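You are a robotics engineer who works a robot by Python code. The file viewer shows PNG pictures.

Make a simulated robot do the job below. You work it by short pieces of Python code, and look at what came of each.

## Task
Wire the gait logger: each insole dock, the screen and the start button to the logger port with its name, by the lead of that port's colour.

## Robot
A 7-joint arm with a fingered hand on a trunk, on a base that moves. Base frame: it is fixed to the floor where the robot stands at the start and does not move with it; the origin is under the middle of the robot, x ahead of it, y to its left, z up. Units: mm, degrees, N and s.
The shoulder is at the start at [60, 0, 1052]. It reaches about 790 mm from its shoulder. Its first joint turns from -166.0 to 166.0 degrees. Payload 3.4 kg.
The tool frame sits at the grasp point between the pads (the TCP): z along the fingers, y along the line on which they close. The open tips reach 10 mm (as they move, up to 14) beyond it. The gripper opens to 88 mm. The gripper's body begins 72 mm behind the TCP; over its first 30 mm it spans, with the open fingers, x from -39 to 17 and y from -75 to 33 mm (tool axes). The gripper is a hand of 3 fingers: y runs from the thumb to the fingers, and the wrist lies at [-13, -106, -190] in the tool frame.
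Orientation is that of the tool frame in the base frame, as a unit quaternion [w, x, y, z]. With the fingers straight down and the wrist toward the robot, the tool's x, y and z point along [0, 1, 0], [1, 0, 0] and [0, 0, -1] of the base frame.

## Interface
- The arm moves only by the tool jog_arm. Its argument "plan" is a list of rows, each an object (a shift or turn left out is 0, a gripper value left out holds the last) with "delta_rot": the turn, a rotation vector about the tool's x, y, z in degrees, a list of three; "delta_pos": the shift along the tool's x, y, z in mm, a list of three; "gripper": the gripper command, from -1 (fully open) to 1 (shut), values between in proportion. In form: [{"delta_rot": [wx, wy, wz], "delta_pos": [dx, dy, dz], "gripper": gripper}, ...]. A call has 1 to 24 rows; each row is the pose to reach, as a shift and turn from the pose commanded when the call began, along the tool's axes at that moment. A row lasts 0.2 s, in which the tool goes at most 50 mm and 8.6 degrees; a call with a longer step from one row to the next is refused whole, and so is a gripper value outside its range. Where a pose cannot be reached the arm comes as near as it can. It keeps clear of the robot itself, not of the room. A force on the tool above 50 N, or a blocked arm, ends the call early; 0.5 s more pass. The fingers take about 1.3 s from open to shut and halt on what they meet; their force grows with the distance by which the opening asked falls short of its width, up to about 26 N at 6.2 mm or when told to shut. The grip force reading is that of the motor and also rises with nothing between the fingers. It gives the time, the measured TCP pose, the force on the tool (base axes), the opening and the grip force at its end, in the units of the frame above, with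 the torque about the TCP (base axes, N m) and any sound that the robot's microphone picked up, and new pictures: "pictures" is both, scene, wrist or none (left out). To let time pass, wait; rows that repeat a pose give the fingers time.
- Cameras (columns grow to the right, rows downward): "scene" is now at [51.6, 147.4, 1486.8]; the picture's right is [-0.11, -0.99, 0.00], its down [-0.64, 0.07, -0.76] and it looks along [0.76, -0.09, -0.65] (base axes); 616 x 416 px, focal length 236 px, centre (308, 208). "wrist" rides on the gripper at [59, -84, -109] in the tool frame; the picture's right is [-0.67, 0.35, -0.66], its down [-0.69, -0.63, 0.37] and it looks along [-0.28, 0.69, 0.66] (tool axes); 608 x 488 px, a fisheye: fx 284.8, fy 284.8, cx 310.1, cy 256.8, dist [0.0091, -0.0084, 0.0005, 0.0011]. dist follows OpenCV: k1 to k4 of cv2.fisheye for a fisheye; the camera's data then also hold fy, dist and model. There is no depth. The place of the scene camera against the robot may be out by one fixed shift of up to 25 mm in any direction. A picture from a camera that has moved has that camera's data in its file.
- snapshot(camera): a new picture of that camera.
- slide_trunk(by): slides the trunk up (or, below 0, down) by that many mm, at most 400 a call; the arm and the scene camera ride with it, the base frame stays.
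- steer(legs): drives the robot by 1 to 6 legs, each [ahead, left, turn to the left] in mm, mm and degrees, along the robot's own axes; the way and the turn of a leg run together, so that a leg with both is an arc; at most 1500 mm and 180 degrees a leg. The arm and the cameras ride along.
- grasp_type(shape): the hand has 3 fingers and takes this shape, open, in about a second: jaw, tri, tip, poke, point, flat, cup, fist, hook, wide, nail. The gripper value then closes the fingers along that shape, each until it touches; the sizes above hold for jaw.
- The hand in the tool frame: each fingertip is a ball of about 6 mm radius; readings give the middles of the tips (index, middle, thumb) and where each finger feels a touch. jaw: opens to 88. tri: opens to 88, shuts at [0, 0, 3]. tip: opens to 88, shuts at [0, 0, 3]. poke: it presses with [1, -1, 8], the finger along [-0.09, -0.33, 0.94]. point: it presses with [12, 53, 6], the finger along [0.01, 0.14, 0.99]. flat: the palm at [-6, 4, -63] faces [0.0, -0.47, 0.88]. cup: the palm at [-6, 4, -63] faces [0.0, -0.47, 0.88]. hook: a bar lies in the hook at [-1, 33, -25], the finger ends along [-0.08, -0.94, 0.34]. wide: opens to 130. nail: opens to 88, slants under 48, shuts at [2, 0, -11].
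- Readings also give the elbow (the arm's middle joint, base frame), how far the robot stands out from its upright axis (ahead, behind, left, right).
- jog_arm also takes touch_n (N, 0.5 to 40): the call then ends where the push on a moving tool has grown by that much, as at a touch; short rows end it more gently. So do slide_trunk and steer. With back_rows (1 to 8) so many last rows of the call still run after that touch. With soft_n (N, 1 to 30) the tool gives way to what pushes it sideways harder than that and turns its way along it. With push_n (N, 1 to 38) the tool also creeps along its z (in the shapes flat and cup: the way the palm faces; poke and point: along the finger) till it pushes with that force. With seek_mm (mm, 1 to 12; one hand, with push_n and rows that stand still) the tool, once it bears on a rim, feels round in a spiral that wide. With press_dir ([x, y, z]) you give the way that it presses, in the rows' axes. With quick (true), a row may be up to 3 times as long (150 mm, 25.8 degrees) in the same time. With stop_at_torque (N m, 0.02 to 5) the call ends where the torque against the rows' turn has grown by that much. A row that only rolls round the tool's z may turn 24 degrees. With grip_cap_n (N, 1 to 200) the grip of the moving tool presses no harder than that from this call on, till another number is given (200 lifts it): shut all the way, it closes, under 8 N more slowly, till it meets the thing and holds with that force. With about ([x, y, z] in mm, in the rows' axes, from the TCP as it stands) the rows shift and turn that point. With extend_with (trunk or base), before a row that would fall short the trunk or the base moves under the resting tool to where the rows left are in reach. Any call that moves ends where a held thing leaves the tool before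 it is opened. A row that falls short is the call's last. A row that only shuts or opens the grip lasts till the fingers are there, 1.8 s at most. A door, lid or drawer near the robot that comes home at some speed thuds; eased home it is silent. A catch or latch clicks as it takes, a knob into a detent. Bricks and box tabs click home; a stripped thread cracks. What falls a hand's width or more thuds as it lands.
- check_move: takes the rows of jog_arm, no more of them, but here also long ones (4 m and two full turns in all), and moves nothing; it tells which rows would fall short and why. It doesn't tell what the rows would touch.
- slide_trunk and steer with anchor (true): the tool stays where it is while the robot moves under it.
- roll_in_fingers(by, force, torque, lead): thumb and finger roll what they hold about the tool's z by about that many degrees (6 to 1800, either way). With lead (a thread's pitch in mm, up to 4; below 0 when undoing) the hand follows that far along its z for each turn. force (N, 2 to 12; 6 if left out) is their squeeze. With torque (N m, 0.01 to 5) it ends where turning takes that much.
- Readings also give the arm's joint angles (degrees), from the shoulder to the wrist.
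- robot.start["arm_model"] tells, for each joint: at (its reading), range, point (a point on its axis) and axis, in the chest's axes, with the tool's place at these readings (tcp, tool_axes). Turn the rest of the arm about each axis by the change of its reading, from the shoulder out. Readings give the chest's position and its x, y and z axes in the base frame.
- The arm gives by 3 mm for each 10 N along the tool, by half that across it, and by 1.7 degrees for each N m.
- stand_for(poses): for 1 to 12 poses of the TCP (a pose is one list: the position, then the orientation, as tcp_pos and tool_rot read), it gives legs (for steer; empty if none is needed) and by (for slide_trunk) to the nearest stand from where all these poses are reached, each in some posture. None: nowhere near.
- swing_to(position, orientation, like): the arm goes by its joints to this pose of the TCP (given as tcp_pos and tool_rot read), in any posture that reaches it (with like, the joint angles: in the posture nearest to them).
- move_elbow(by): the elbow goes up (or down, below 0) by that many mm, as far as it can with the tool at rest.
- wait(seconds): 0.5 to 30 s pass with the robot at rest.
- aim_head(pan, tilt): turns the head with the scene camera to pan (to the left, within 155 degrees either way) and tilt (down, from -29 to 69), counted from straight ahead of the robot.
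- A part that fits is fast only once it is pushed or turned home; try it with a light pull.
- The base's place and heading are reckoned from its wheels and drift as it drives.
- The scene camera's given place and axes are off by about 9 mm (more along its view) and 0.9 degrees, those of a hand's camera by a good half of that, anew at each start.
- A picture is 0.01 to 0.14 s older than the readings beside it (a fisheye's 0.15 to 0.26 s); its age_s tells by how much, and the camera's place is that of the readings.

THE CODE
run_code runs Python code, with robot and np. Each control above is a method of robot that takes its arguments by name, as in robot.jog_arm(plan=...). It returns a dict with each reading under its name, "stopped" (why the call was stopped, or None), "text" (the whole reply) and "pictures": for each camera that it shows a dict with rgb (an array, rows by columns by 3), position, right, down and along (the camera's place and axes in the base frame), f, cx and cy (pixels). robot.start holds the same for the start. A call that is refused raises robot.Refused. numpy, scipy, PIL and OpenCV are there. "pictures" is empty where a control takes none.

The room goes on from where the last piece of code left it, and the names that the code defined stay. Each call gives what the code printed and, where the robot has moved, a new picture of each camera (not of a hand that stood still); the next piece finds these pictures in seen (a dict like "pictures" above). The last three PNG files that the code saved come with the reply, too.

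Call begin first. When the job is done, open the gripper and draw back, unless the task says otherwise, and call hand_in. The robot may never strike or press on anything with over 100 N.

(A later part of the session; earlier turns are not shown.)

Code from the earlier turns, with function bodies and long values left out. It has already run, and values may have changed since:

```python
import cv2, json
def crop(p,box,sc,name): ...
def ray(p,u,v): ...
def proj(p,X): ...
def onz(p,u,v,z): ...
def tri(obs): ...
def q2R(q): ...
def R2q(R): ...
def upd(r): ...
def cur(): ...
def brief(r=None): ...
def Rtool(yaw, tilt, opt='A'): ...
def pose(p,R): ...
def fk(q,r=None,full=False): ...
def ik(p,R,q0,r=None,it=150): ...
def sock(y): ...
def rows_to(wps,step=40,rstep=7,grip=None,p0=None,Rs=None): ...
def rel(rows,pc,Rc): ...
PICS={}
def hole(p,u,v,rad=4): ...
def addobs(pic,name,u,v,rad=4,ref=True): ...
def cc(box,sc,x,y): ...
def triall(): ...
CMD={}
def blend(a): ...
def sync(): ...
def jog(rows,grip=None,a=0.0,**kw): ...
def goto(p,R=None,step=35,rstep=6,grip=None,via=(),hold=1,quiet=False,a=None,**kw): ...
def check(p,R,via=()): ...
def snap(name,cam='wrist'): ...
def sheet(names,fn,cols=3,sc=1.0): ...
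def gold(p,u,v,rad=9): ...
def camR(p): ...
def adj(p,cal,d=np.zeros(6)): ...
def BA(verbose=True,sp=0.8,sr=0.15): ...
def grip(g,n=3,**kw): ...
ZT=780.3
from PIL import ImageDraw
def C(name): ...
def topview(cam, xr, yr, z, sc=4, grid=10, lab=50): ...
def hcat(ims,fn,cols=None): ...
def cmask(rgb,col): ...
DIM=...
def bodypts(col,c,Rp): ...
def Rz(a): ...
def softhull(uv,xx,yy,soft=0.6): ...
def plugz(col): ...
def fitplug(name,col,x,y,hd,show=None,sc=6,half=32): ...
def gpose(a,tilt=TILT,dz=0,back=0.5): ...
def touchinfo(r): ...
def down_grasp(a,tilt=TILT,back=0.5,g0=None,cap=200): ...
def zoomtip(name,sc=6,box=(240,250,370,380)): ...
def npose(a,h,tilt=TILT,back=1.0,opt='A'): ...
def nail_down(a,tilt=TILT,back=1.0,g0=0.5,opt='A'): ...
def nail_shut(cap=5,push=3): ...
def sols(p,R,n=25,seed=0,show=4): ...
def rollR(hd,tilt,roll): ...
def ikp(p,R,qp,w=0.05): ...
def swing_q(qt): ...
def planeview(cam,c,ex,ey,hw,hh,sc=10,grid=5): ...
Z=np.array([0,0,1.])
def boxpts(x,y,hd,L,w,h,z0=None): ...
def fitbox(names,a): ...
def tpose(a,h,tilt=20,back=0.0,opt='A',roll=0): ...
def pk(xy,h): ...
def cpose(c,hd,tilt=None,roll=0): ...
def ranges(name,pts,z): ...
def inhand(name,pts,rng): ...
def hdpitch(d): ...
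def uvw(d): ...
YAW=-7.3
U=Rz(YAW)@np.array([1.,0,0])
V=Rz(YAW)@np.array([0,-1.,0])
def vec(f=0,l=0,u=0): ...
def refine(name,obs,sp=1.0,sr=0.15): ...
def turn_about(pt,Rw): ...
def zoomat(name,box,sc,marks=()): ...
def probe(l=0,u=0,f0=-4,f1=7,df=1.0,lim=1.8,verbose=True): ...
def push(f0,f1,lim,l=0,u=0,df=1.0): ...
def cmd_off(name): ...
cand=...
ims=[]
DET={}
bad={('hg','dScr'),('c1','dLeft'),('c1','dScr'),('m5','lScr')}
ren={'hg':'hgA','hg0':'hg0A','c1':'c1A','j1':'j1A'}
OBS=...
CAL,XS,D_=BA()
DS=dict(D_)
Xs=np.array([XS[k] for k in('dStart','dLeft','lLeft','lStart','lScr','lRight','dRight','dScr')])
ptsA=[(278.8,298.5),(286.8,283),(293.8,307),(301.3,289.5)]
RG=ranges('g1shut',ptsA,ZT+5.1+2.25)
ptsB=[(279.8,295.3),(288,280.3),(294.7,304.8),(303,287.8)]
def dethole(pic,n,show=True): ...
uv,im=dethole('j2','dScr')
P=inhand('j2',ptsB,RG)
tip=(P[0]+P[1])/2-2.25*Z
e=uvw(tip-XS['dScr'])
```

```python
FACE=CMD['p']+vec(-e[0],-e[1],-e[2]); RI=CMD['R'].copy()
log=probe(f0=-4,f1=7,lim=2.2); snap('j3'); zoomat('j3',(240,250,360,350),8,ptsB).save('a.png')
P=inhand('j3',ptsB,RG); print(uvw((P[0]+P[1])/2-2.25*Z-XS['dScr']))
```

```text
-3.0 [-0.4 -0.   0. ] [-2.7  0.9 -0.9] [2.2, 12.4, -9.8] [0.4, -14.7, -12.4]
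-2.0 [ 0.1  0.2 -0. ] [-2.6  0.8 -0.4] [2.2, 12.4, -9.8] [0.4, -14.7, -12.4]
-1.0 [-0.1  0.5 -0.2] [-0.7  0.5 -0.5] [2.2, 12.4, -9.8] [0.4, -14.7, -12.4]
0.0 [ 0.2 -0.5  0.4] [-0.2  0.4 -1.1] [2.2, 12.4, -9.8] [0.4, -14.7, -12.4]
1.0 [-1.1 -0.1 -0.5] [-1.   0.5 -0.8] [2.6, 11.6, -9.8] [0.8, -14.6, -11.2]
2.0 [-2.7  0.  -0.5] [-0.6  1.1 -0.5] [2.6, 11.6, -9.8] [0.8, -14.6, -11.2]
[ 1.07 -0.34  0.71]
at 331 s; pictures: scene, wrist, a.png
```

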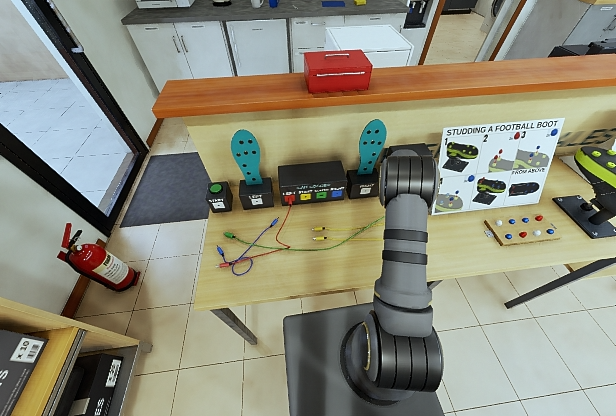

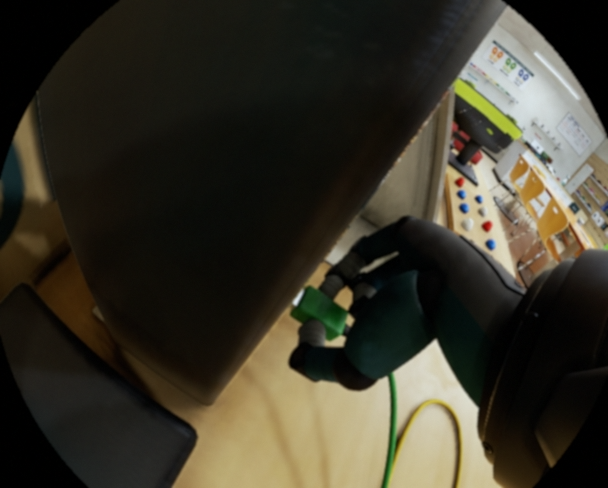

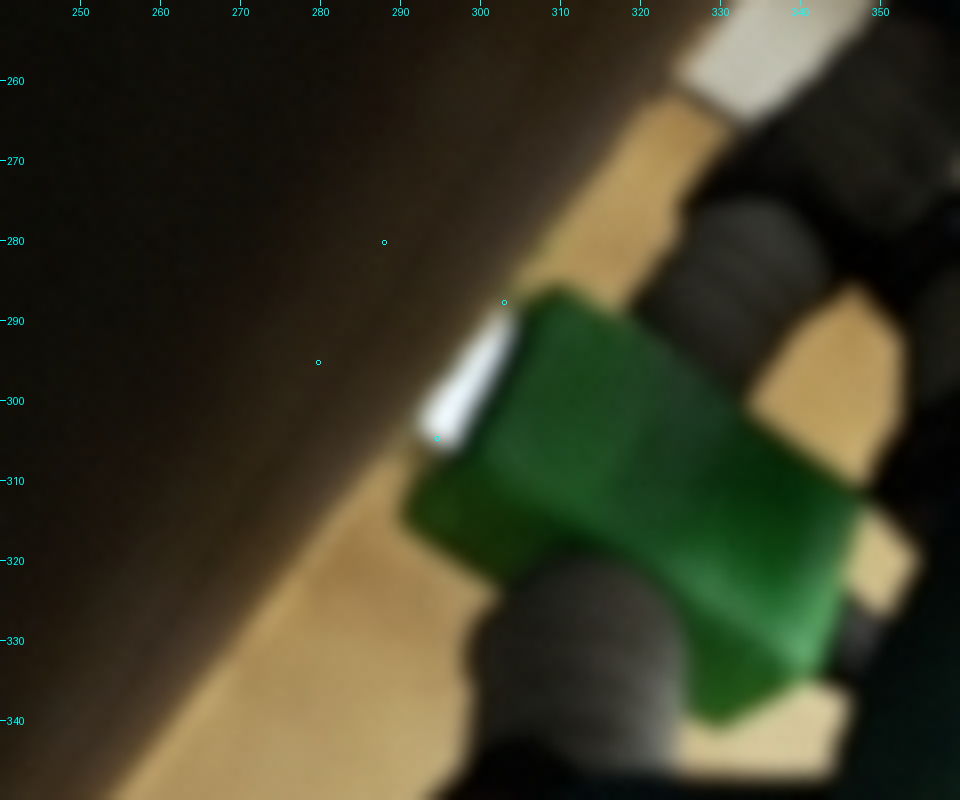

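```python
r=grip(1.0,2,grip_cap_n=12)
def tryat(l,u,fs=(1.0,2.0,3.0),back=-2.0,lim=4.0):
    last=LAST.get('lu',(0,0))
    jog([(FACE+vec(back,*last),RI)]*2+[(FACE+vec(back,l,u),RI)]*2+[(FACE+vec(-0.5,l,u),RI)])
    LAST['lu']=(l,u); out=[]
    for f in fs:
        r=jog([(FACE+vec(f,l,u),RI)]*4); F=uvw(np.array(r['mean force'])); out.append(F.round(1).tolist())
        if -F[0]>lim: break
    print((l,u),out,uvw(np.array(r['tcp_pos'])-FACE).round(1),[x for x in r['text'].split('\n') if 'heard' in x])
    return f,-F[0]
LAST={'lu':(0,0)}
for l,u in [(0,0),(0,-1),(0,1),(-1,-1),(1,1),(-1,0),(1,0)]:
    f,F=tryat(l,u)
    if f>=3 and F<2.5: break
snap('j4'); zoomat('j4',(240,250,360,350),6,ptsB).save('a.png')
```

```text
(0, 0) [[-1.1, 0.3, -0.2], [-1.4, -0.1, -0.6], [-3.8, 0.3, -0.7]] [ 1.1 -0.6  0.7] []
(0, -1) [[0.2, -0.1, 0.0], [-0.8, 0.4, -0.2], [-2.7, -0.0, -0.4]] [ 1.5  1.8 -1.2] []
(0, 1) [[0.2, 0.0, -0.5], [-1.4, 0.1, 0.0], [-2.6, 0.0, -0.3]] [ 1.6 -0.2  0.2] []
(-1, -1) [[-0.1, -0.3, -0.3], [-0.9, -0.1, -0.5], [-1.5, -0.0, -0.7]] [ 0.4 -0.6 -1.7] []
at 349 s; pictures: scene, wrist, a.png
```

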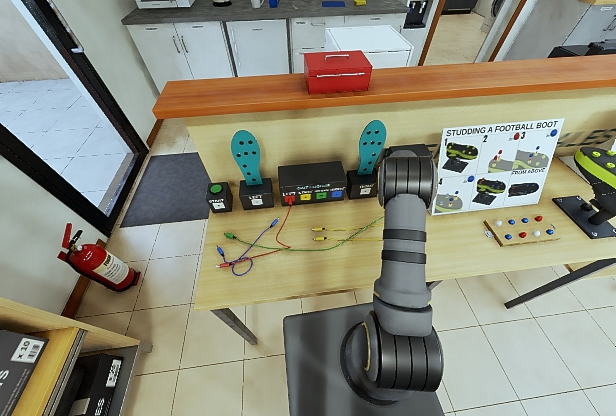

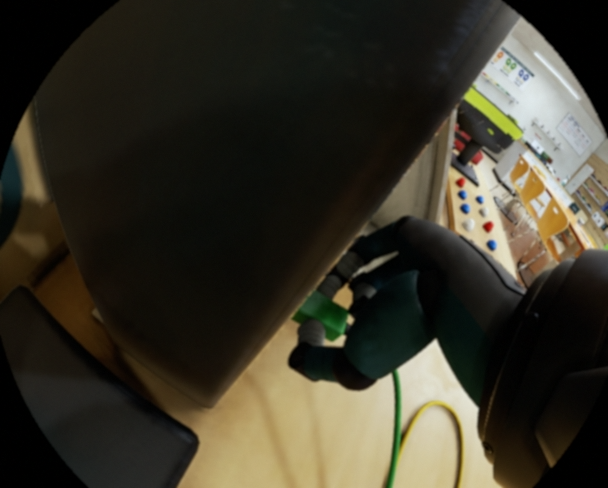

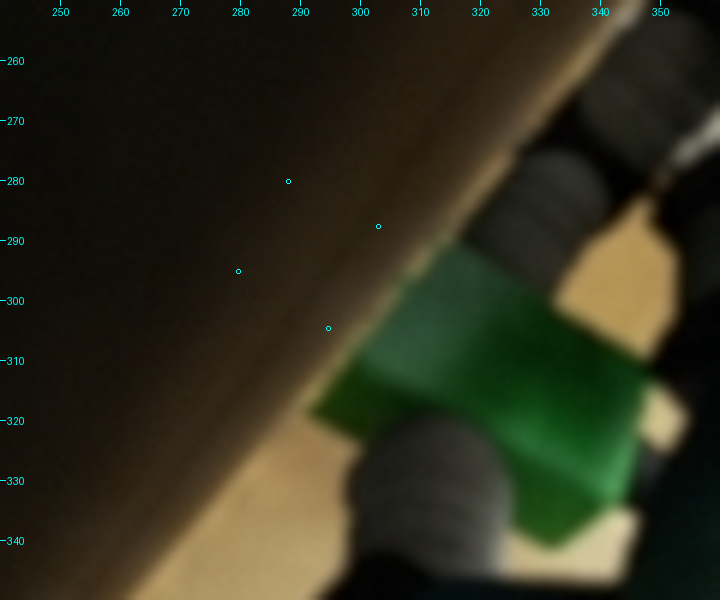

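```python
f=push(4,8,5.5,l=-1,u=-1); snap('j5'); zoomat('j5',(240,250,360,350),6,ptsB).save('a.png')
for n in('j2','j3','j4','j5'): print(n,uvw(adj(PICS[n],CAL)['position']-XS['dScr']))
```

```text
4.0 [-2.9  0.2 -0.7] [ 2.2 -2.2 -0.6] [3.4, 10.8, -9.1] [2.3, -15.5, -11.4] 11.8 [] 
5.0 [-3.8 -0.3 -1. ] [ 2.5 -2.5 -0.2] [4.1, 9.5, -10.3] [2.3, -15.5, -11.4] 12.2 [] 
6.0 [-4.3  0.4  0. ] [ 2.1 -2.4 -0.9] [4.1, 9.5, -10.3] [2.3, -15.5, -11.4] 11.9 [] 
7.0 [-5.1  0.6 -0.1] [ 2.3 -2.6 -1.1] [4.1, 9.5, -10.3] [2.3, -15.5, -11.4] 11.9 [] 
8.0 [-6.4  1.  -0.5] [ 4.2 -0.4 -0.5] [4.1, 9.5, -10.3] [2.3, -15.5, -11.4] 12.3 [] 
j2 [-19.15  87.88 121.08]
j3 [  4.24  87.85 121.79]
j4 [  5.58  86.83 120.38]
j5 [  9.38  86.5  120.36]
at 354 s; pictures: scene, wrist, a.png
```

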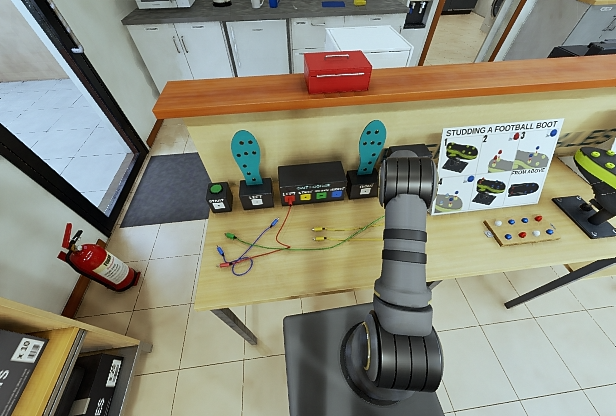

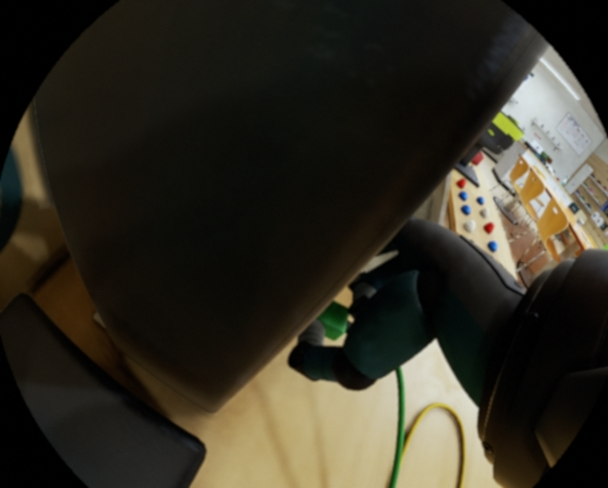

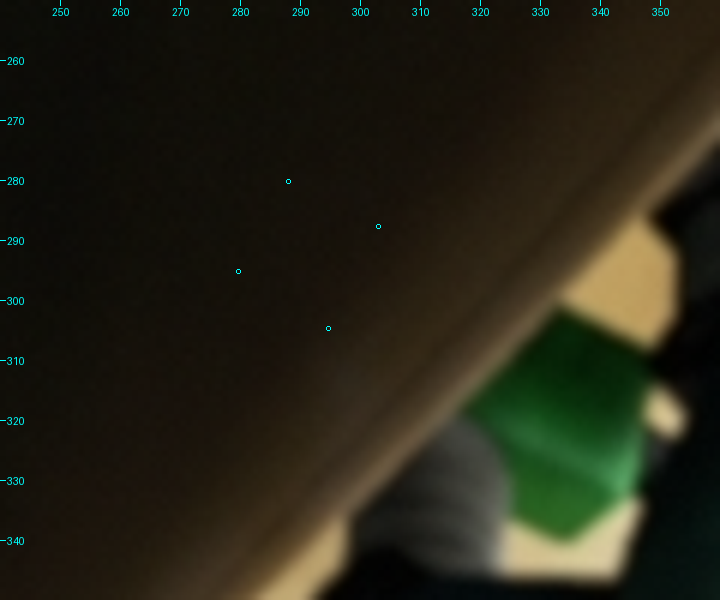

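```python
for n,uv in [('j1',(156,366)),('j2',(173,381)),('j3',(208,404)),('j5',(215,412))]: print(n,uvw(onz(adj(PICS[n],CAL),*uv,ZT+2)-XS['dScr']))
def push(f0,f1,lim,l=0,u=0,df=1.0,n=3):
    snapd=False
    for f in np.arange(f0,f1+.01,df):
        r=jog([(FACE+vec(f,l,u),RI)]*n); F=uvw(np.array(r['mean force']))
        ex=[x for x in r['text'].split('\n') if 'heard' in x]
        print(round(f,1),F.round(1),uvw(np.array(r['tcp_pos'])-FACE).round(1),r['fingertips'][0],r['fingertips'][2],r['finger_force'],ex,r['stopped'] or '')
        if ex: snapd=True; break
        if -F[0]>lim or r['stopped']: break
    return f,snapd
for l,u in [(-1,1),(-1,-3),(-1,-1)]:
    r=jog([(FACE+vec(7,l,u),RI)]*4); print((l,u),uvw(np.array(r['mean force'])).round(1))
r=grip(1.0,2,grip_cap_n=16)
f,sn=push(8,17,13,l=-1,u=-1); snap('j6'); zoomat('j6',(260,270,380,370),6).save('a.png'); print(uvw(adj(PICS['j6'],CAL)['position']-XS['dScr']))
```

```text
j1 [  3.45  62.54 -44.28]
j2 [  3.16  62.41 -44.28]
j3 [  3.66  62.37 -44.28]
j5 [  2.85  62.91 -44.28]
(-1, 1) [-5.4  1.4 -1.6]
(-1, -3) [-3.7  0.8  0.7]
(-1, -1) [-5.7  1.3 -1.5]
8.0 [-4.5  3.2 -0.3] [ 5.1 -0.3 -0.1] [1.6, 10.2, -9.9] [3.6, -14.8, -11.3] 16.0 [] 
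9.0 [-6.6  2.9 -0.2] [ 5.4 -0.5 -0.4] [1.6, 10.2, -9.9] [3.6, -14.8, -11.3] 16.2 [] 
10.0 [-7.5  2.5 -0.4] [ 5.4 -0.5 -0.4] [1.6, 10.2, -9.9] [3.6, -14.8, -11.3] 15.5 [] 
11.0 [-8.5  2.5  0. ] [ 5.4 -0.9 -0.7] [1.6, 10.2, -9.9] [1.9, -15.4, -10.6] 16.2 [] 
12.0 [-9.9  1.3  0.1] [ 7.5 -1.6 -1.1] [1.6, 10.2, -9.9] [1.9, -15.4, -10.6] 15.9 [] 
13.0 [-9.7  0.8 -0.3] [ 7.7 -1.7 -0.7] [1.6, 10.2, -9.9] [0.4, -15.1, -11.0] 16.0 [] 
14.0 [-11.2   0.9  -0.3] [ 7.9 -0.9 -0.8] [1.6, 10.2, -9.9] [0.4, -15.1, -11.0] 15.7 [] 
15.0 [-12.6   1.8  -0.3] [ 8.5 -1.1 -0.9] [1.6, 10.2, -9.9] [0.4, -15.1, -11.0] 15.7 [] 
16.0 [-12.4   1.9  -0.1] [ 9.2 -1.9 -1. ] [1.6, 10.2, -9.9] [0.4, -15.1, -11.0] 16.2 [] 
17.0 [-9.6  0.9 -0.8] [11.5 -1.2  0.1] [1.6, 10.2, -9.9] [0.4, -15.1, -11.0] 16.3 ['heard: snap'] 
[ 15.04  86.31 121.97]
at 365 s; pictures: scene, wrist, a.png
```

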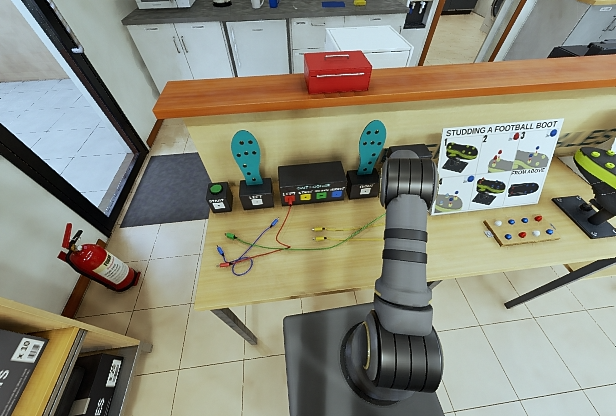

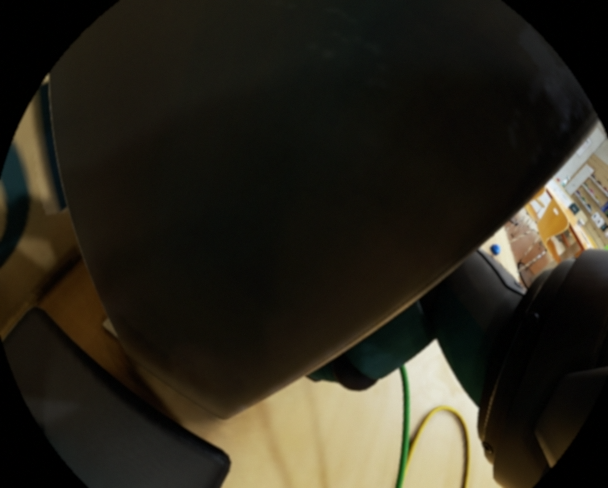

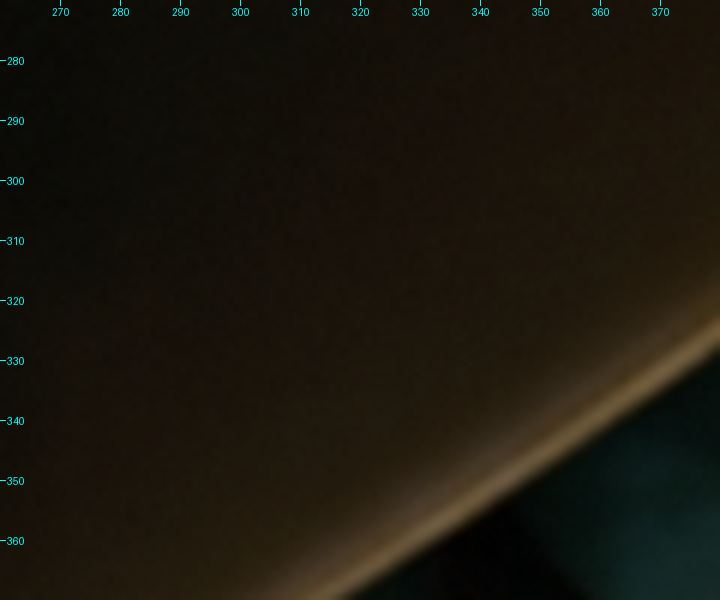

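```python
def release(f,l=0,u=0,g=0.5):
    r=jog([(FACE+vec(f+1,l,u),RI)]*3); print('extra',uvw(np.array(r['mean force'])).round(1))
    for k in range(1,9):
        r=jog([(FACE+vec(f-k,l,u),RI)]*3); F=uvw(np.array(r['mean force']))
        if -F[0]<3: break
    print('relaxed at',f-k,F.round(1))
    r=jog([(FACE+vec(f-k,l,u+0.0),RI)]*3,g); print(uvw(np.array(r['ft_force'])).round(1),touchinfo(r))
    r=goto(FACE+vec(f-k-6,l,u+25),RI,step=4,quiet=True,touch_n=4); print(r['stopped'],touchinfo(r))
    if not r['stopped']: r=goto(FACE+vec(-45,l,u+55),RI,step=12,quiet=True)
    return r
r=release(17,-1,-1,g=0.42)
snap('c2'); u,v=proj(C('c2'),XS['dScr']).astype(int)
zoomat('c2',(u-60,v-60,u+100,v+70),6,[proj(C('c2'),XS['dScr']-k*U) for k in(0,27)]).save('a.png')
```

```text
extra [-9.4  2.5 -0.3]
relaxed at 13 [-2.1  0.  -0.7]
[-0.   0.9  0.9] ['fingertips: [[1.3, 19.0, -9.6], [-6.6, -2.4, -40.3], [1.5, -20.1, -10.9]]']
None ['fingertips: [[1.3, 19.0, -9.6], [-6.6, -2.4, -40.3], [2.2, -19.9, -11.1]]']
at 374 s; pictures: scene, wrist, a.png
```

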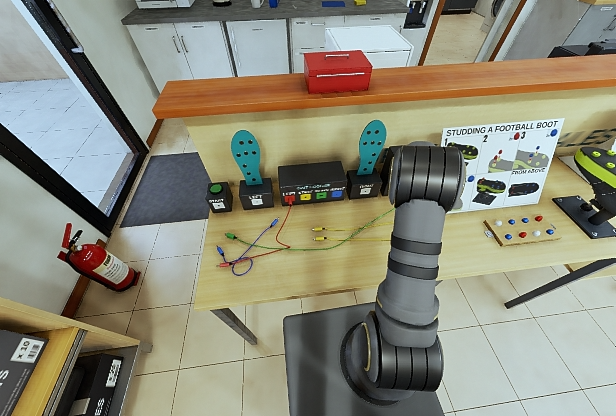

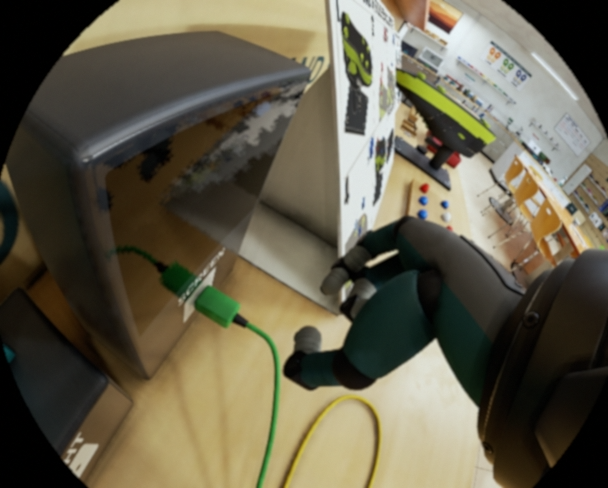

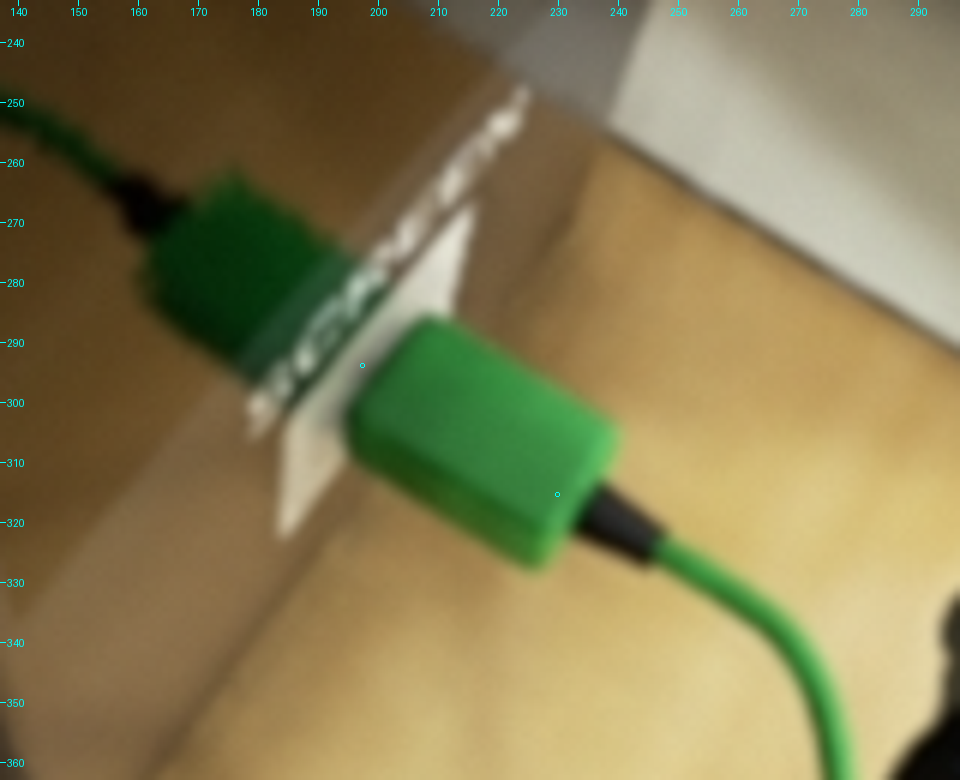

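```python
v=[([660,-150,900],Rtool(20,15))]
pp,RR=np.array([650,140,880.]),Rtool(80,0)
t=check(pp,RR,via=v)
r=goto(pp,RR,via=v); snap('o1')
topview(C('o1'),(500,830),(20,400),784,sc=3,grid=50).save('a.png')
```

```text
every row is in reach
fingertips at the last pose, as now bent (base frame): [[668.0, 138.0, 891.0], [645.0, 134.0, 920.0], [629.0, 146.0, 892.0]]
t 378.4 tcp [649.4, 139.2, 879.6] q [0.0, 0.768, 0.641, 0.0] F [-0.5, -0.8, 0.9] T [0.0, -0.03, -0.02] w 25.8 ff 0.0 stop None
   err [-0.6 -0.8 -0.4] [-0.  -0.  -0.3] J [-31.9, 13.7, 3.8, 128.7, 106.7, -24.6, -75.0] elb [357.6, 36.0, 1295.7]
at 379 s; pictures: scene, wrist, a.png
```

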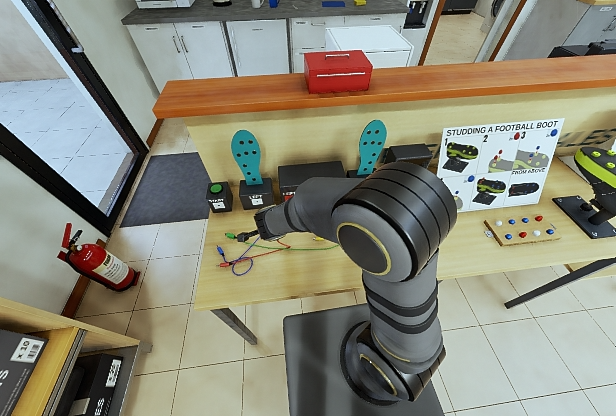

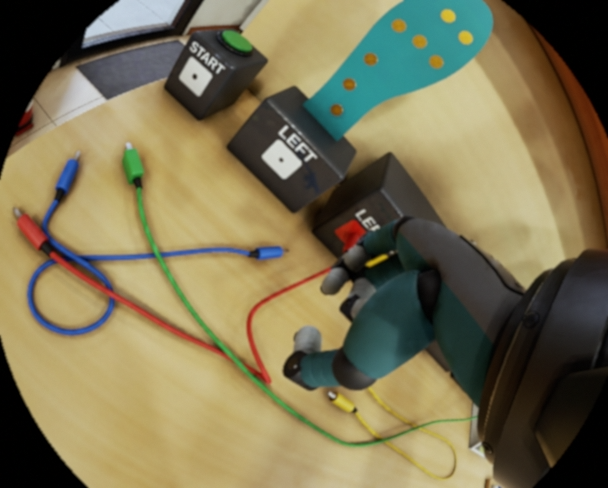

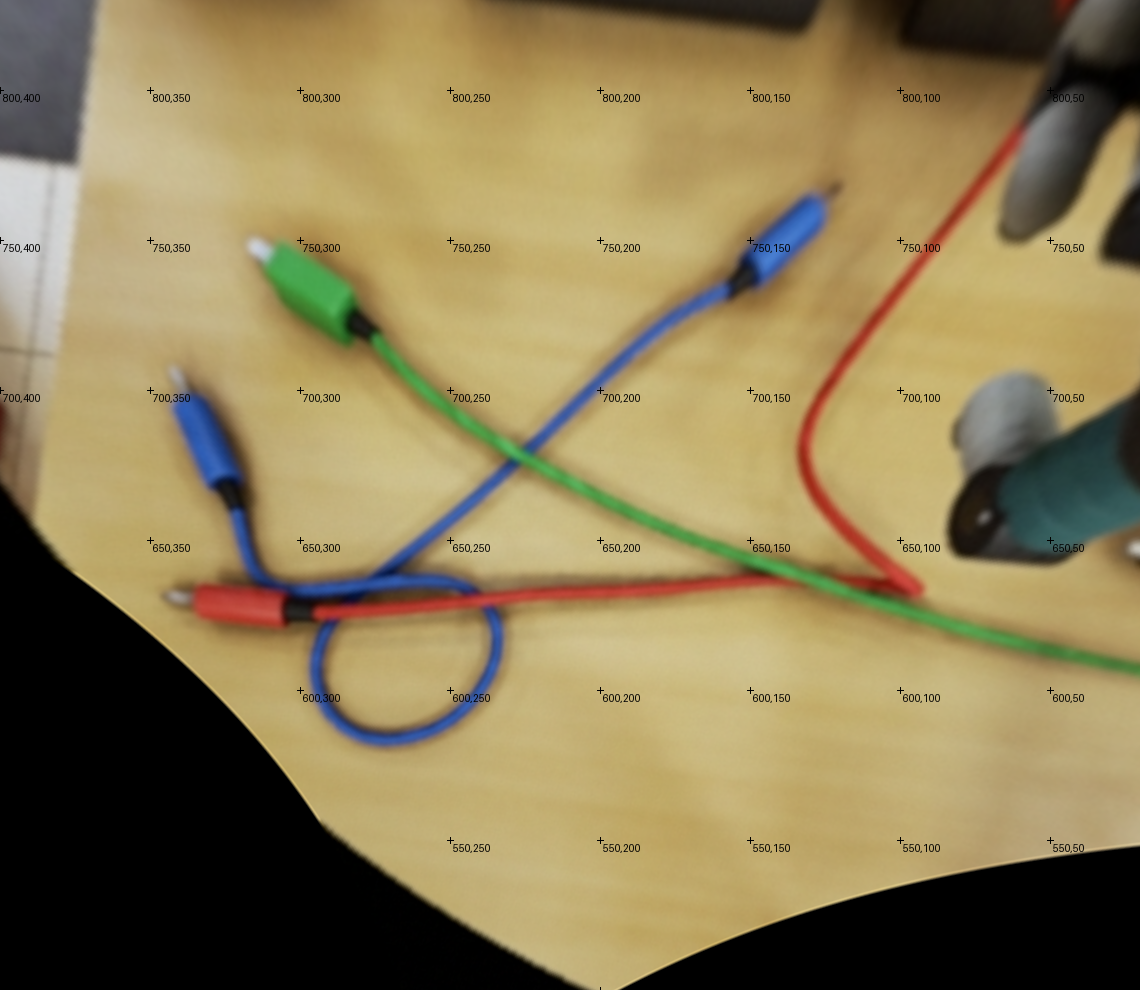

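```python
r=upd(robot.grasp_type(shape='tip')); r=grip(0.5,2,grip_cap_n=10)
a=np.array([732,297,55.])
t=check(*tpose(a,50,back=30),via=[tpose(a,100,back=40)])
r=goto(*tpose(a,50,back=30),via=[tpose(a,100,back=40)]); snap('hg2'); DS['hg2']=0.6*cmd_off('hg2')
DIM['g']=dict(L=27,w=10.2,h=15.8,pin=9)
a,im=fitplug('hg2','g',*a); print(a,fitplug('o1','g',*a)[0]); im.save('a.png')
DIM['g']=dict(L=27,w=15.8,h=10.2,pin=9)
Wg=[tpose([700,220,45],120),tpose([640,60,35],270),tpose([620,-110,25],370),tpose([590,-220,20],330),tpose([565,-200,15],260),tpose([575,-135,10],200,roll=10),tpose([620,-108,0],130,roll=25),tpose([670,-105,-7],70,roll=40)]
Eg=tpose([708,-112,-7],35,roll=48)
t=check(*Eg,via=[tpose(a,9.5)]+Wg)
```

```text
every row is in reach
fingertips at the last pose, as now bent (base frame): [[727.0, 265.0, 831.0], [698.0, 257.0, 869.0], [700.0, 283.0, 831.0]]
t 384.2 tcp [715.0, 269.3, 834.7] q [-0.079, 0.873, 0.456, 0.156] F [0.9, 0.0, 0.2] T [0.01, 0.0, 0.02] w 21.4 ff 0.0 stop None
   err [ 0.8 -2.3  1.6] [-0.  -0.3  0.1] J [-45.5, 39.7, 2.4, 101.3, 104.7, -34.0, -33.7] elb [420.9, 115.5, 1229.0]
[727.04 292.58  56.25] [728.66 293.54  55.52]
every row is in reach
fingertips at the last pose, as now bent (base frame): [[706.0, -121.0, 803.0], [681.0, -133.0, 842.0], [708.0, -99.0, 829.0]]
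at 385 s; pictures: scene, wrist, a.png
```

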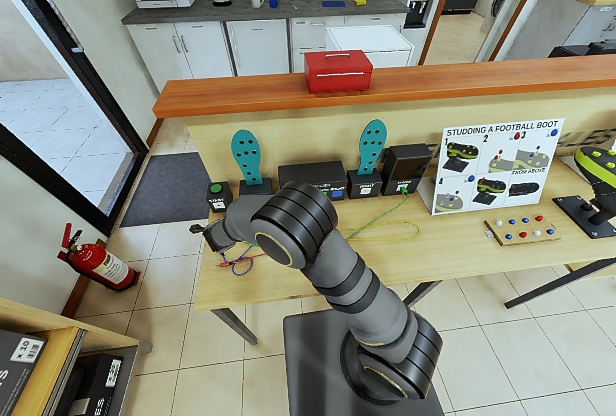

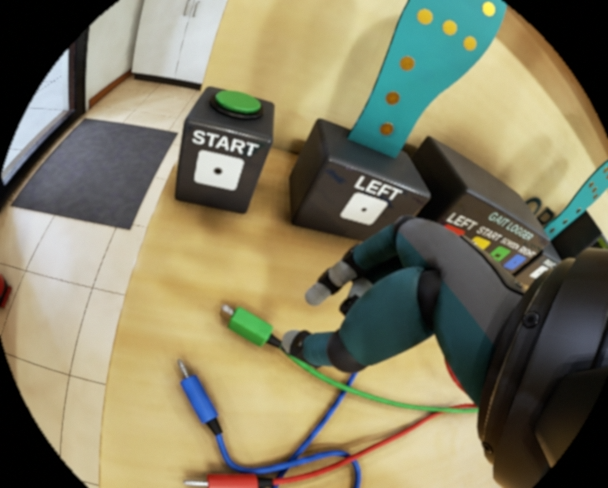

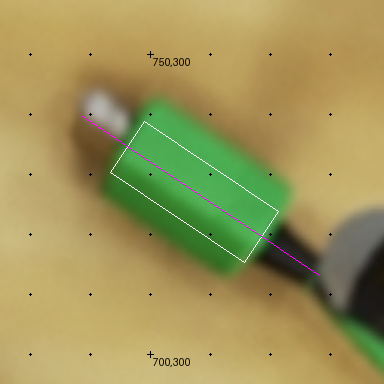

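```python
a=np.array([727.4,292.8,56])
r=goto(*tpose(a,35),step=15,quiet=True)
r=goto(*tpose(a,9.5),step=5,touch_n=3); print(touchinfo(r))
if not r['stopped']:
    r=grip(1.0,5,grip_cap_n=10); brief(); print(touchinfo(r))
    r=goto(CMD['p']+[0,0,30],None,step=6,quiet=True); print(touchinfo(r),r['stopped'])
    if not r['stopped']:
        r=goto(*Wg[3],via=Wg[:3],step=20,rstep=4); print(touchinfo(r)); snap('m6')
```

```text
t 387.4 tcp [725.8, 293.6, 793.0] q [-0.081, 0.87, 0.462, 0.151] F [-0.7, 0.8, 1.0] T [0.0, 0.0, 0.0] w 21.4 ff 0.1 stop None
   err [-1.   1.7  0.4] [-0.2  0.2 -0. ] J [-46.6, 49.8, 2.7, 92.5, 103.3, -34.1, -32.0] elb [438.3, 135.5, 1192.0]
['fingertips: [[2.0, 16.3, 2.5], [-7.8, -3.0, -39.6], [-0.9, -17.5, 1.9]]']
t 388.9 tcp [725.6, 293.6, 792.8] q [-0.082, 0.87, 0.462, 0.152] F [0.1, 0.5, -1.3] T [0.0, -0.01, 0.03] w 9.8 ff 9.9 stop None
['fingertips: [[0.4, 9.0, 2.7], [-8.1, -2.5, -44.7], [-0.1, -11.3, 1.9]]', 'touch: [[1.2, 4.8, 3.1], -, [0.5, -7.2, 2.2]]']
['fingertips: [[0.4, 9.0, 2.7], [-7.2, -2.8, -48.7], [-0.1, -11.3, 1.9]]', 'touch: [[-0.3, 4.9, 2.8], -, [0.2, -7.3, 1.4]]'] None
t 399.5 tcp [589.1, -218.6, 1113.4] q [-0.03, 0.97, 0.17, 0.172] F [0.3, -0.5, -0.2] T [0.05, -0.03, 0.03] w 9.7 ff 10.0 stop None
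   err [0.1 1.8 0.3] [ 0.  -0.1 -0.1] J [-22.9, -28.9, -37.1, 120.8, 136.3, -49.4, -106.5] elb [181.1, -58.5, 1289.7]
['fingertips: [[0.4, 9.0, 2.7], [-6.8, -1.7, -50.3], [1.4, -10.7, 1.9]]', 'touch: [[0.8, 5.1, 3.0], -, [1.1, -7.1, 1.5]]']
at 400 s; pictures: scene, wrist
```

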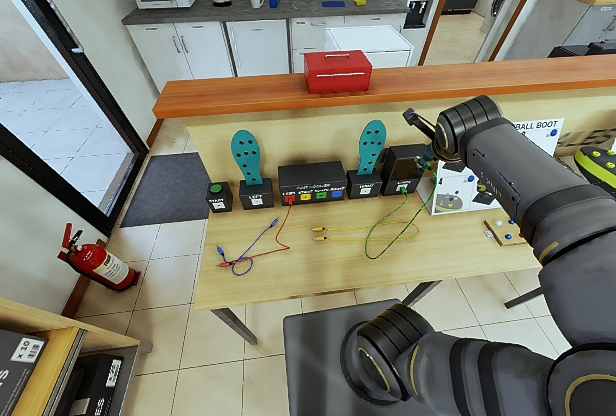

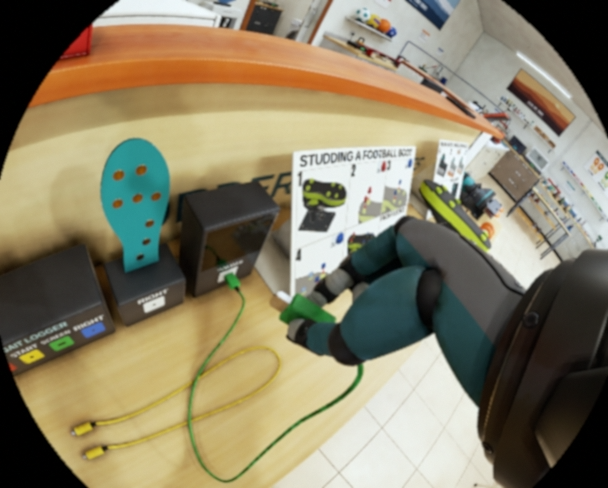

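```python
Wg2=[tpose([585,-110,15],300),tpose([590,-75,10],220,roll=10),tpose([630,-85,0],140,roll=25),tpose([675,-105,-7],70,roll=40)]
t=check(*Eg,via=Wg2)
if 'every row' in t:
    r=goto(*Eg,via=Wg2,step=16,rstep=4); print(touchinfo(r)); snap('m7')
```

```text
every row is in reach
fingertips at the last pose, as now bent (base frame): [[707.0, -117.0, 808.0], [678.0, -141.0, 848.0], [708.0, -104.0, 824.0]]
t 409.2 tcp [704.7, -111.8, 816.6] q [-0.389, 0.894, -0.124, 0.183] F [0.6, -0.6, 0.0] T [0.01, 0.0, -0.01] w 9.7 ff 10.3 stop None
   err [-2.   2.2 -0.6] [-0.2 -0.1  0.1] J [-112.5, -56.2, -119.9, 110.8, 119.2, -36.0, -51.8] elb [365.3, -217.7, 1180.8]
['fingertips: [[0.4, 9.0, 2.7], [-6.8, -1.7, -50.3], [0.2, -11.1, 2.2]]', 'touch: [[-0.1, 5.0, 3.3], -, [-0.4, -6.1, 2.6]]']
at 410 s; pictures: scene, wrist
```

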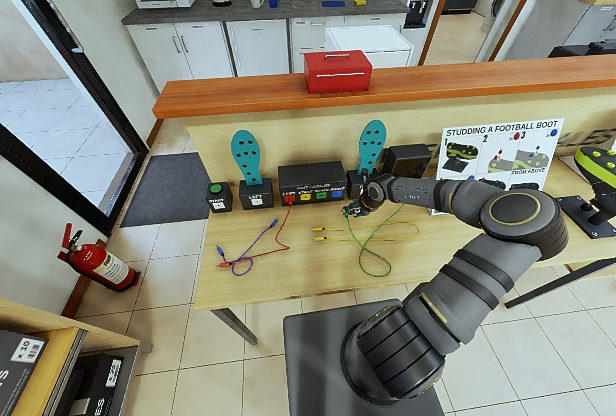

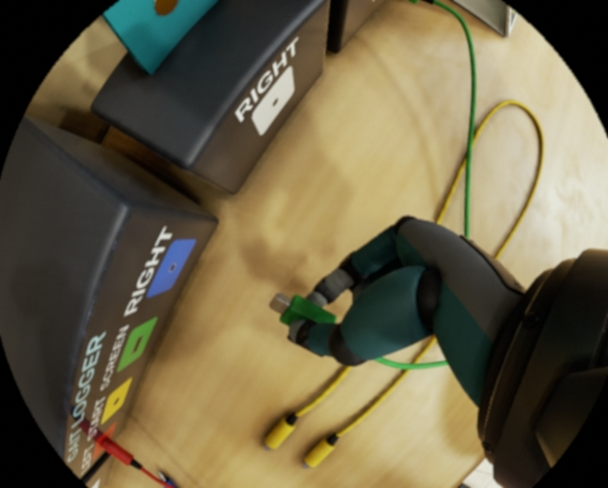

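```python
a=[708,-112,-7]
r=goto(*tpose(a,18,roll=48),step=6,quiet=True)
r=goto(*tpose(a,11,roll=48),step=2,touch_n=2); print(touchinfo(r))
side=Rz(-7)@np.array([0,-1.,0])
p0=CMD['p'].copy()
r=goto(p0+[0,0,3],None,quiet=True)
r=grip(0.66,3); brief(); print(touchinfo(r)); snap('rel1')
r=goto(p0+[0,0,4]+side*16,None,step=3,touch_n=4); snap('rel2')
r=goto(p0+[0,0,50]+side*25,None,step=8); snap('rel3b')
hcat([zoomtip(n,3,(220,250,380,420)) for n in('rel1','rel2','rel3b')],'a.png')
```

```text
t 412.2 tcp [706.5, -111.9, 794.5] q [-0.389, 0.894, -0.124, 0.183] F [0.1, 0.5, 0.6] T [-0.02, 0.01, -0.02] w 8.5 ff 9.5 stop None
   err [-0.2  2.1  1.3] [-0.2 -0.1  0.1] J [-114.6, -58.9, -123.2, 109.7, 115.9, -33.8, -50.3] elb [374.2, -220.1, 1169.6]
['fingertips: [[0.7, 8.3, 3.2], [-6.8, -1.7, -50.3], [1.8, -10.8, 2.0]]', 'touch: [[0.7, 6.5, 3.0], -, [0.5, -6.2, 2.0]]']
t 414.9 tcp [706.1, -114.1, 796.0] q [-0.389, 0.894, -0.124, 0.183] F [-0.4, -0.3, 0.4] T [-0.03, -0.04, 0.01] w 12.4 ff 0.1 stop None
['fingertips: [[0.2, 11.8, 3.4], [-6.8, -1.7, -50.3], [0.0, -13.2, 2.5]]', 'touch: [[-1.1, 14.1, 5.3], -, -]']
t 417.2 tcp [703.1, -129.1, 796.1] q [-0.389, 0.894, -0.124, 0.183] F [0.0, 0.0, 0.5] T [-0.03, 0.01, 0.01] w 14.6 ff 0.1 stop None
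   err [-1.7  0.7 -1.1] [-0.2 -0.1  0.1] J [-112.3, -58.9, -122.7, 108.8, 118.3, -34.7, -54.6] elb [365.3, -222.2, 1167.4]
t 419.5 tcp [702.6, -140.8, 842.8] q [-0.39, 0.894, -0.125, 0.183] F [-0.3, 0.2, -0.1] T [0.03, -0.03, 0.02] w 14.6 ff 0.1 stop None
   err [-1.1 -2.  -0.4] [-0. -0.  0.] J [-106.5, -56.1, -115.0, 108.9, 123.1, -41.2, -58.7] elb [343.9, -223.7, 1180.8]
at 420 s; pictures: scene, wrist, a.png
```

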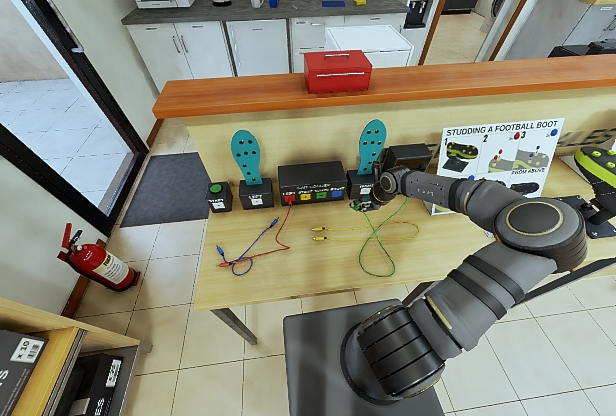

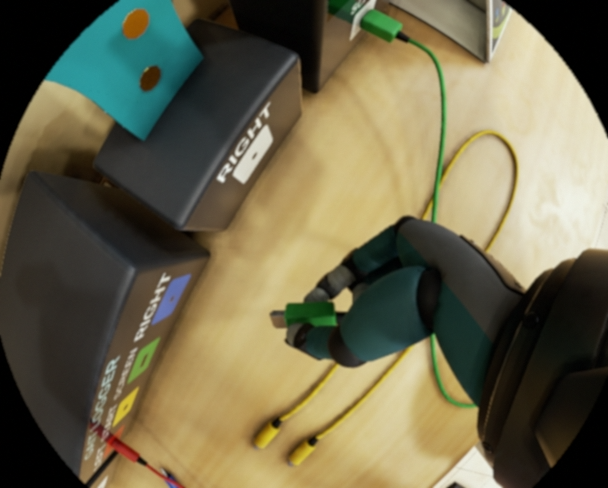

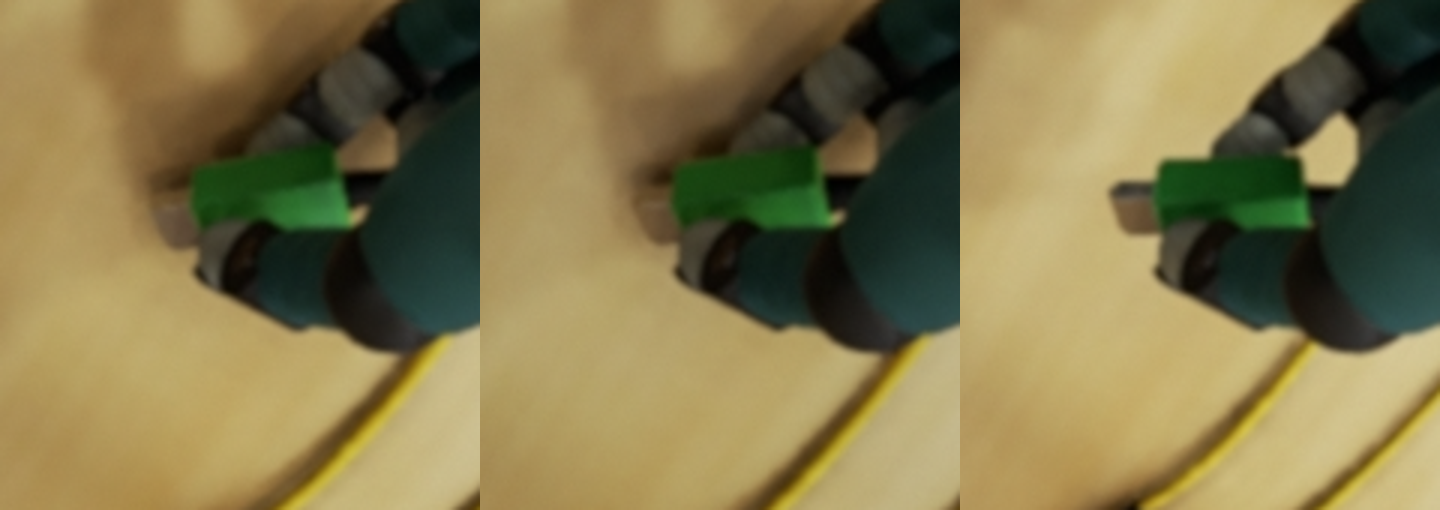

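```python
pb=p0+side*12
r=goto(pb+[0,0,5],None,step=5,touch_n=3); print(touchinfo(r))
gs=np.linspace(0.62,0.42,5)
r=jog([(pb+[0,0,5+k*0.9],CMD['R']) for k in range(5)]+[(pb+[0,0,8.6],CMD['R'])]*2,list(gs)+[0.42]*2); brief(); print(touchinfo(r)); snap('rel1')
r=goto(pb+[0,0,9]+side*16,None,step=3,touch_n=4); snap('rel2')
r=goto(pb+[0,0,50]+side*25,None,step=8); snap('rel3b')
hcat([zoomtip(n,3,(220,250,380,420)) for n in('rel1','rel2','rel3b')],'a.png')
```

```text
t 422.6 tcp [703.4, -124.5, 798.5] q [-0.389, 0.895, -0.123, 0.182] F [0.7, -0.2, -0.8] T [0.0, 0.03, 0.04] w 14.6 ff 0.1 stop None
   err [-1.9  1.4  0.3] [-0.2  0.   0.3] J [-112.6, -58.9, -122.1, 109.0, 117.6, -35.1, -53.4] elb [366.9, -222.8, 1168.6]
['fingertips: [[-0.2, 11.3, 3.1], [-6.8, -1.7, -50.3], [0.0, -13.2, 2.5]]']
t 424.6 tcp [706.0, -124.5, 802.0] q [-0.389, 0.895, -0.123, 0.182] F [-0.6, 0.6, -0.3] T [0.0, -0.04, 0.02] w 26.3 ff 0.0 stop None
['fingertips: [[0.3, 19.5, 3.4], [-6.4, -2.7, -40.1], [-0.1, -19.0, 2.0]]']
t 426.9 tcp [703.2, -141.2, 802.5] q [-0.389, 0.895, -0.123, 0.182] F [-0.3, -1.4, -0.2] T [0.01, -0.04, 0.03] w 26.4 ff 0.1 stop None
   err [-0.1  0.5  0.3] [-0.2  0.   0.3] J [-109.9, -60.0, -120.7, 107.6, 118.5, -37.0, -57.1] elb [358.2, -232.1, 1165.9]
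t 429.1 tcp [701.0, -149.9, 842.4] q [-0.389, 0.894, -0.125, 0.183] F [0.5, 0.9, 0.0] T [0.01, 0.01, -0.03] w 26.4 ff 0.1 stop None
   err [-1.2  0.8 -0.8] [-0.1 -0.   0. ] J [-105.5, -57.0, -115.0, 107.8, 123.2, -41.9, -60.6] elb [339.6, -227.7, 1178.0]
at 430 s; pictures: scene, wrist, a.png
```

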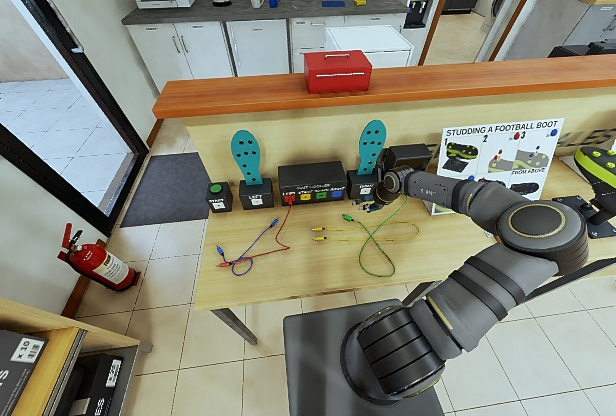

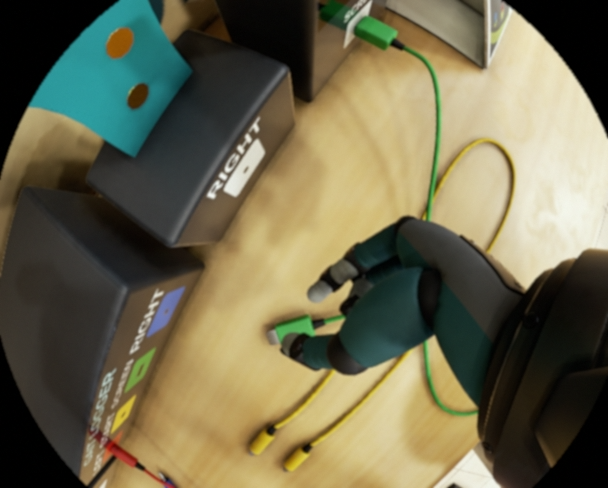

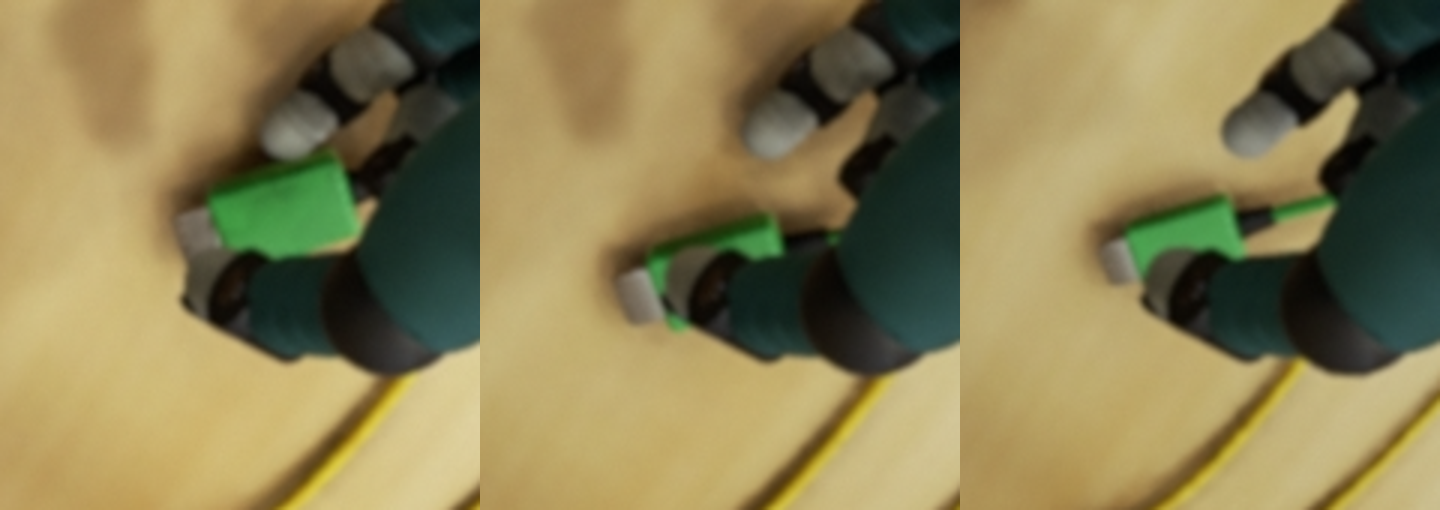

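```python
ag,im=fitplug('rel3b','g',710,-115,40); print(ag)
r=goto(*npose(ag,90,20,back=30),quiet=True)
r=upd(robot.grasp_type(shape='nail')); r=grip(0.38,2)
r=goto(*npose(ag,48,20,back=30)); snap('hg'); DS['hg']=0.6*cmd_off('hg')
ag,im2=fitplug('hg','g',*ag); print(ag); im2.save('a.png')
TILT=20
t=check(*cpose(XS['lScr']-10*U,YAW),via=[npose(ag,6,TILT),cpose([705,-110,840],30),cpose(XS['lScr']-70*U,YAW)])
```

```text
[ 699.72 -120.26   40.81]
t 436.7 tcp [675.7, -137.3, 817.0] q [-0.062, 0.923, 0.343, 0.162] F [0.1, 0.6, 0.1] T [0.0, -0.02, -0.01] w 27.1 ff 0.1 stop None
   err [-2.7  1.3 -0.3] [ 0.1  0.1 -0. ] J [-111.4, -45.2, -123.8, 131.7, 44.7, -35.8, -35.3] elb [351.2, -191.6, 1220.9]
[ 700.74 -120.88   43.4 ]
every row is in reach
fingertips at the last pose, as now bent (base frame): [[780.0, -64.0, 824.0], [766.0, -39.0, 849.0], [785.0, -25.0, 826.0]]
at 437 s; pictures: scene, wrist, a.png
```

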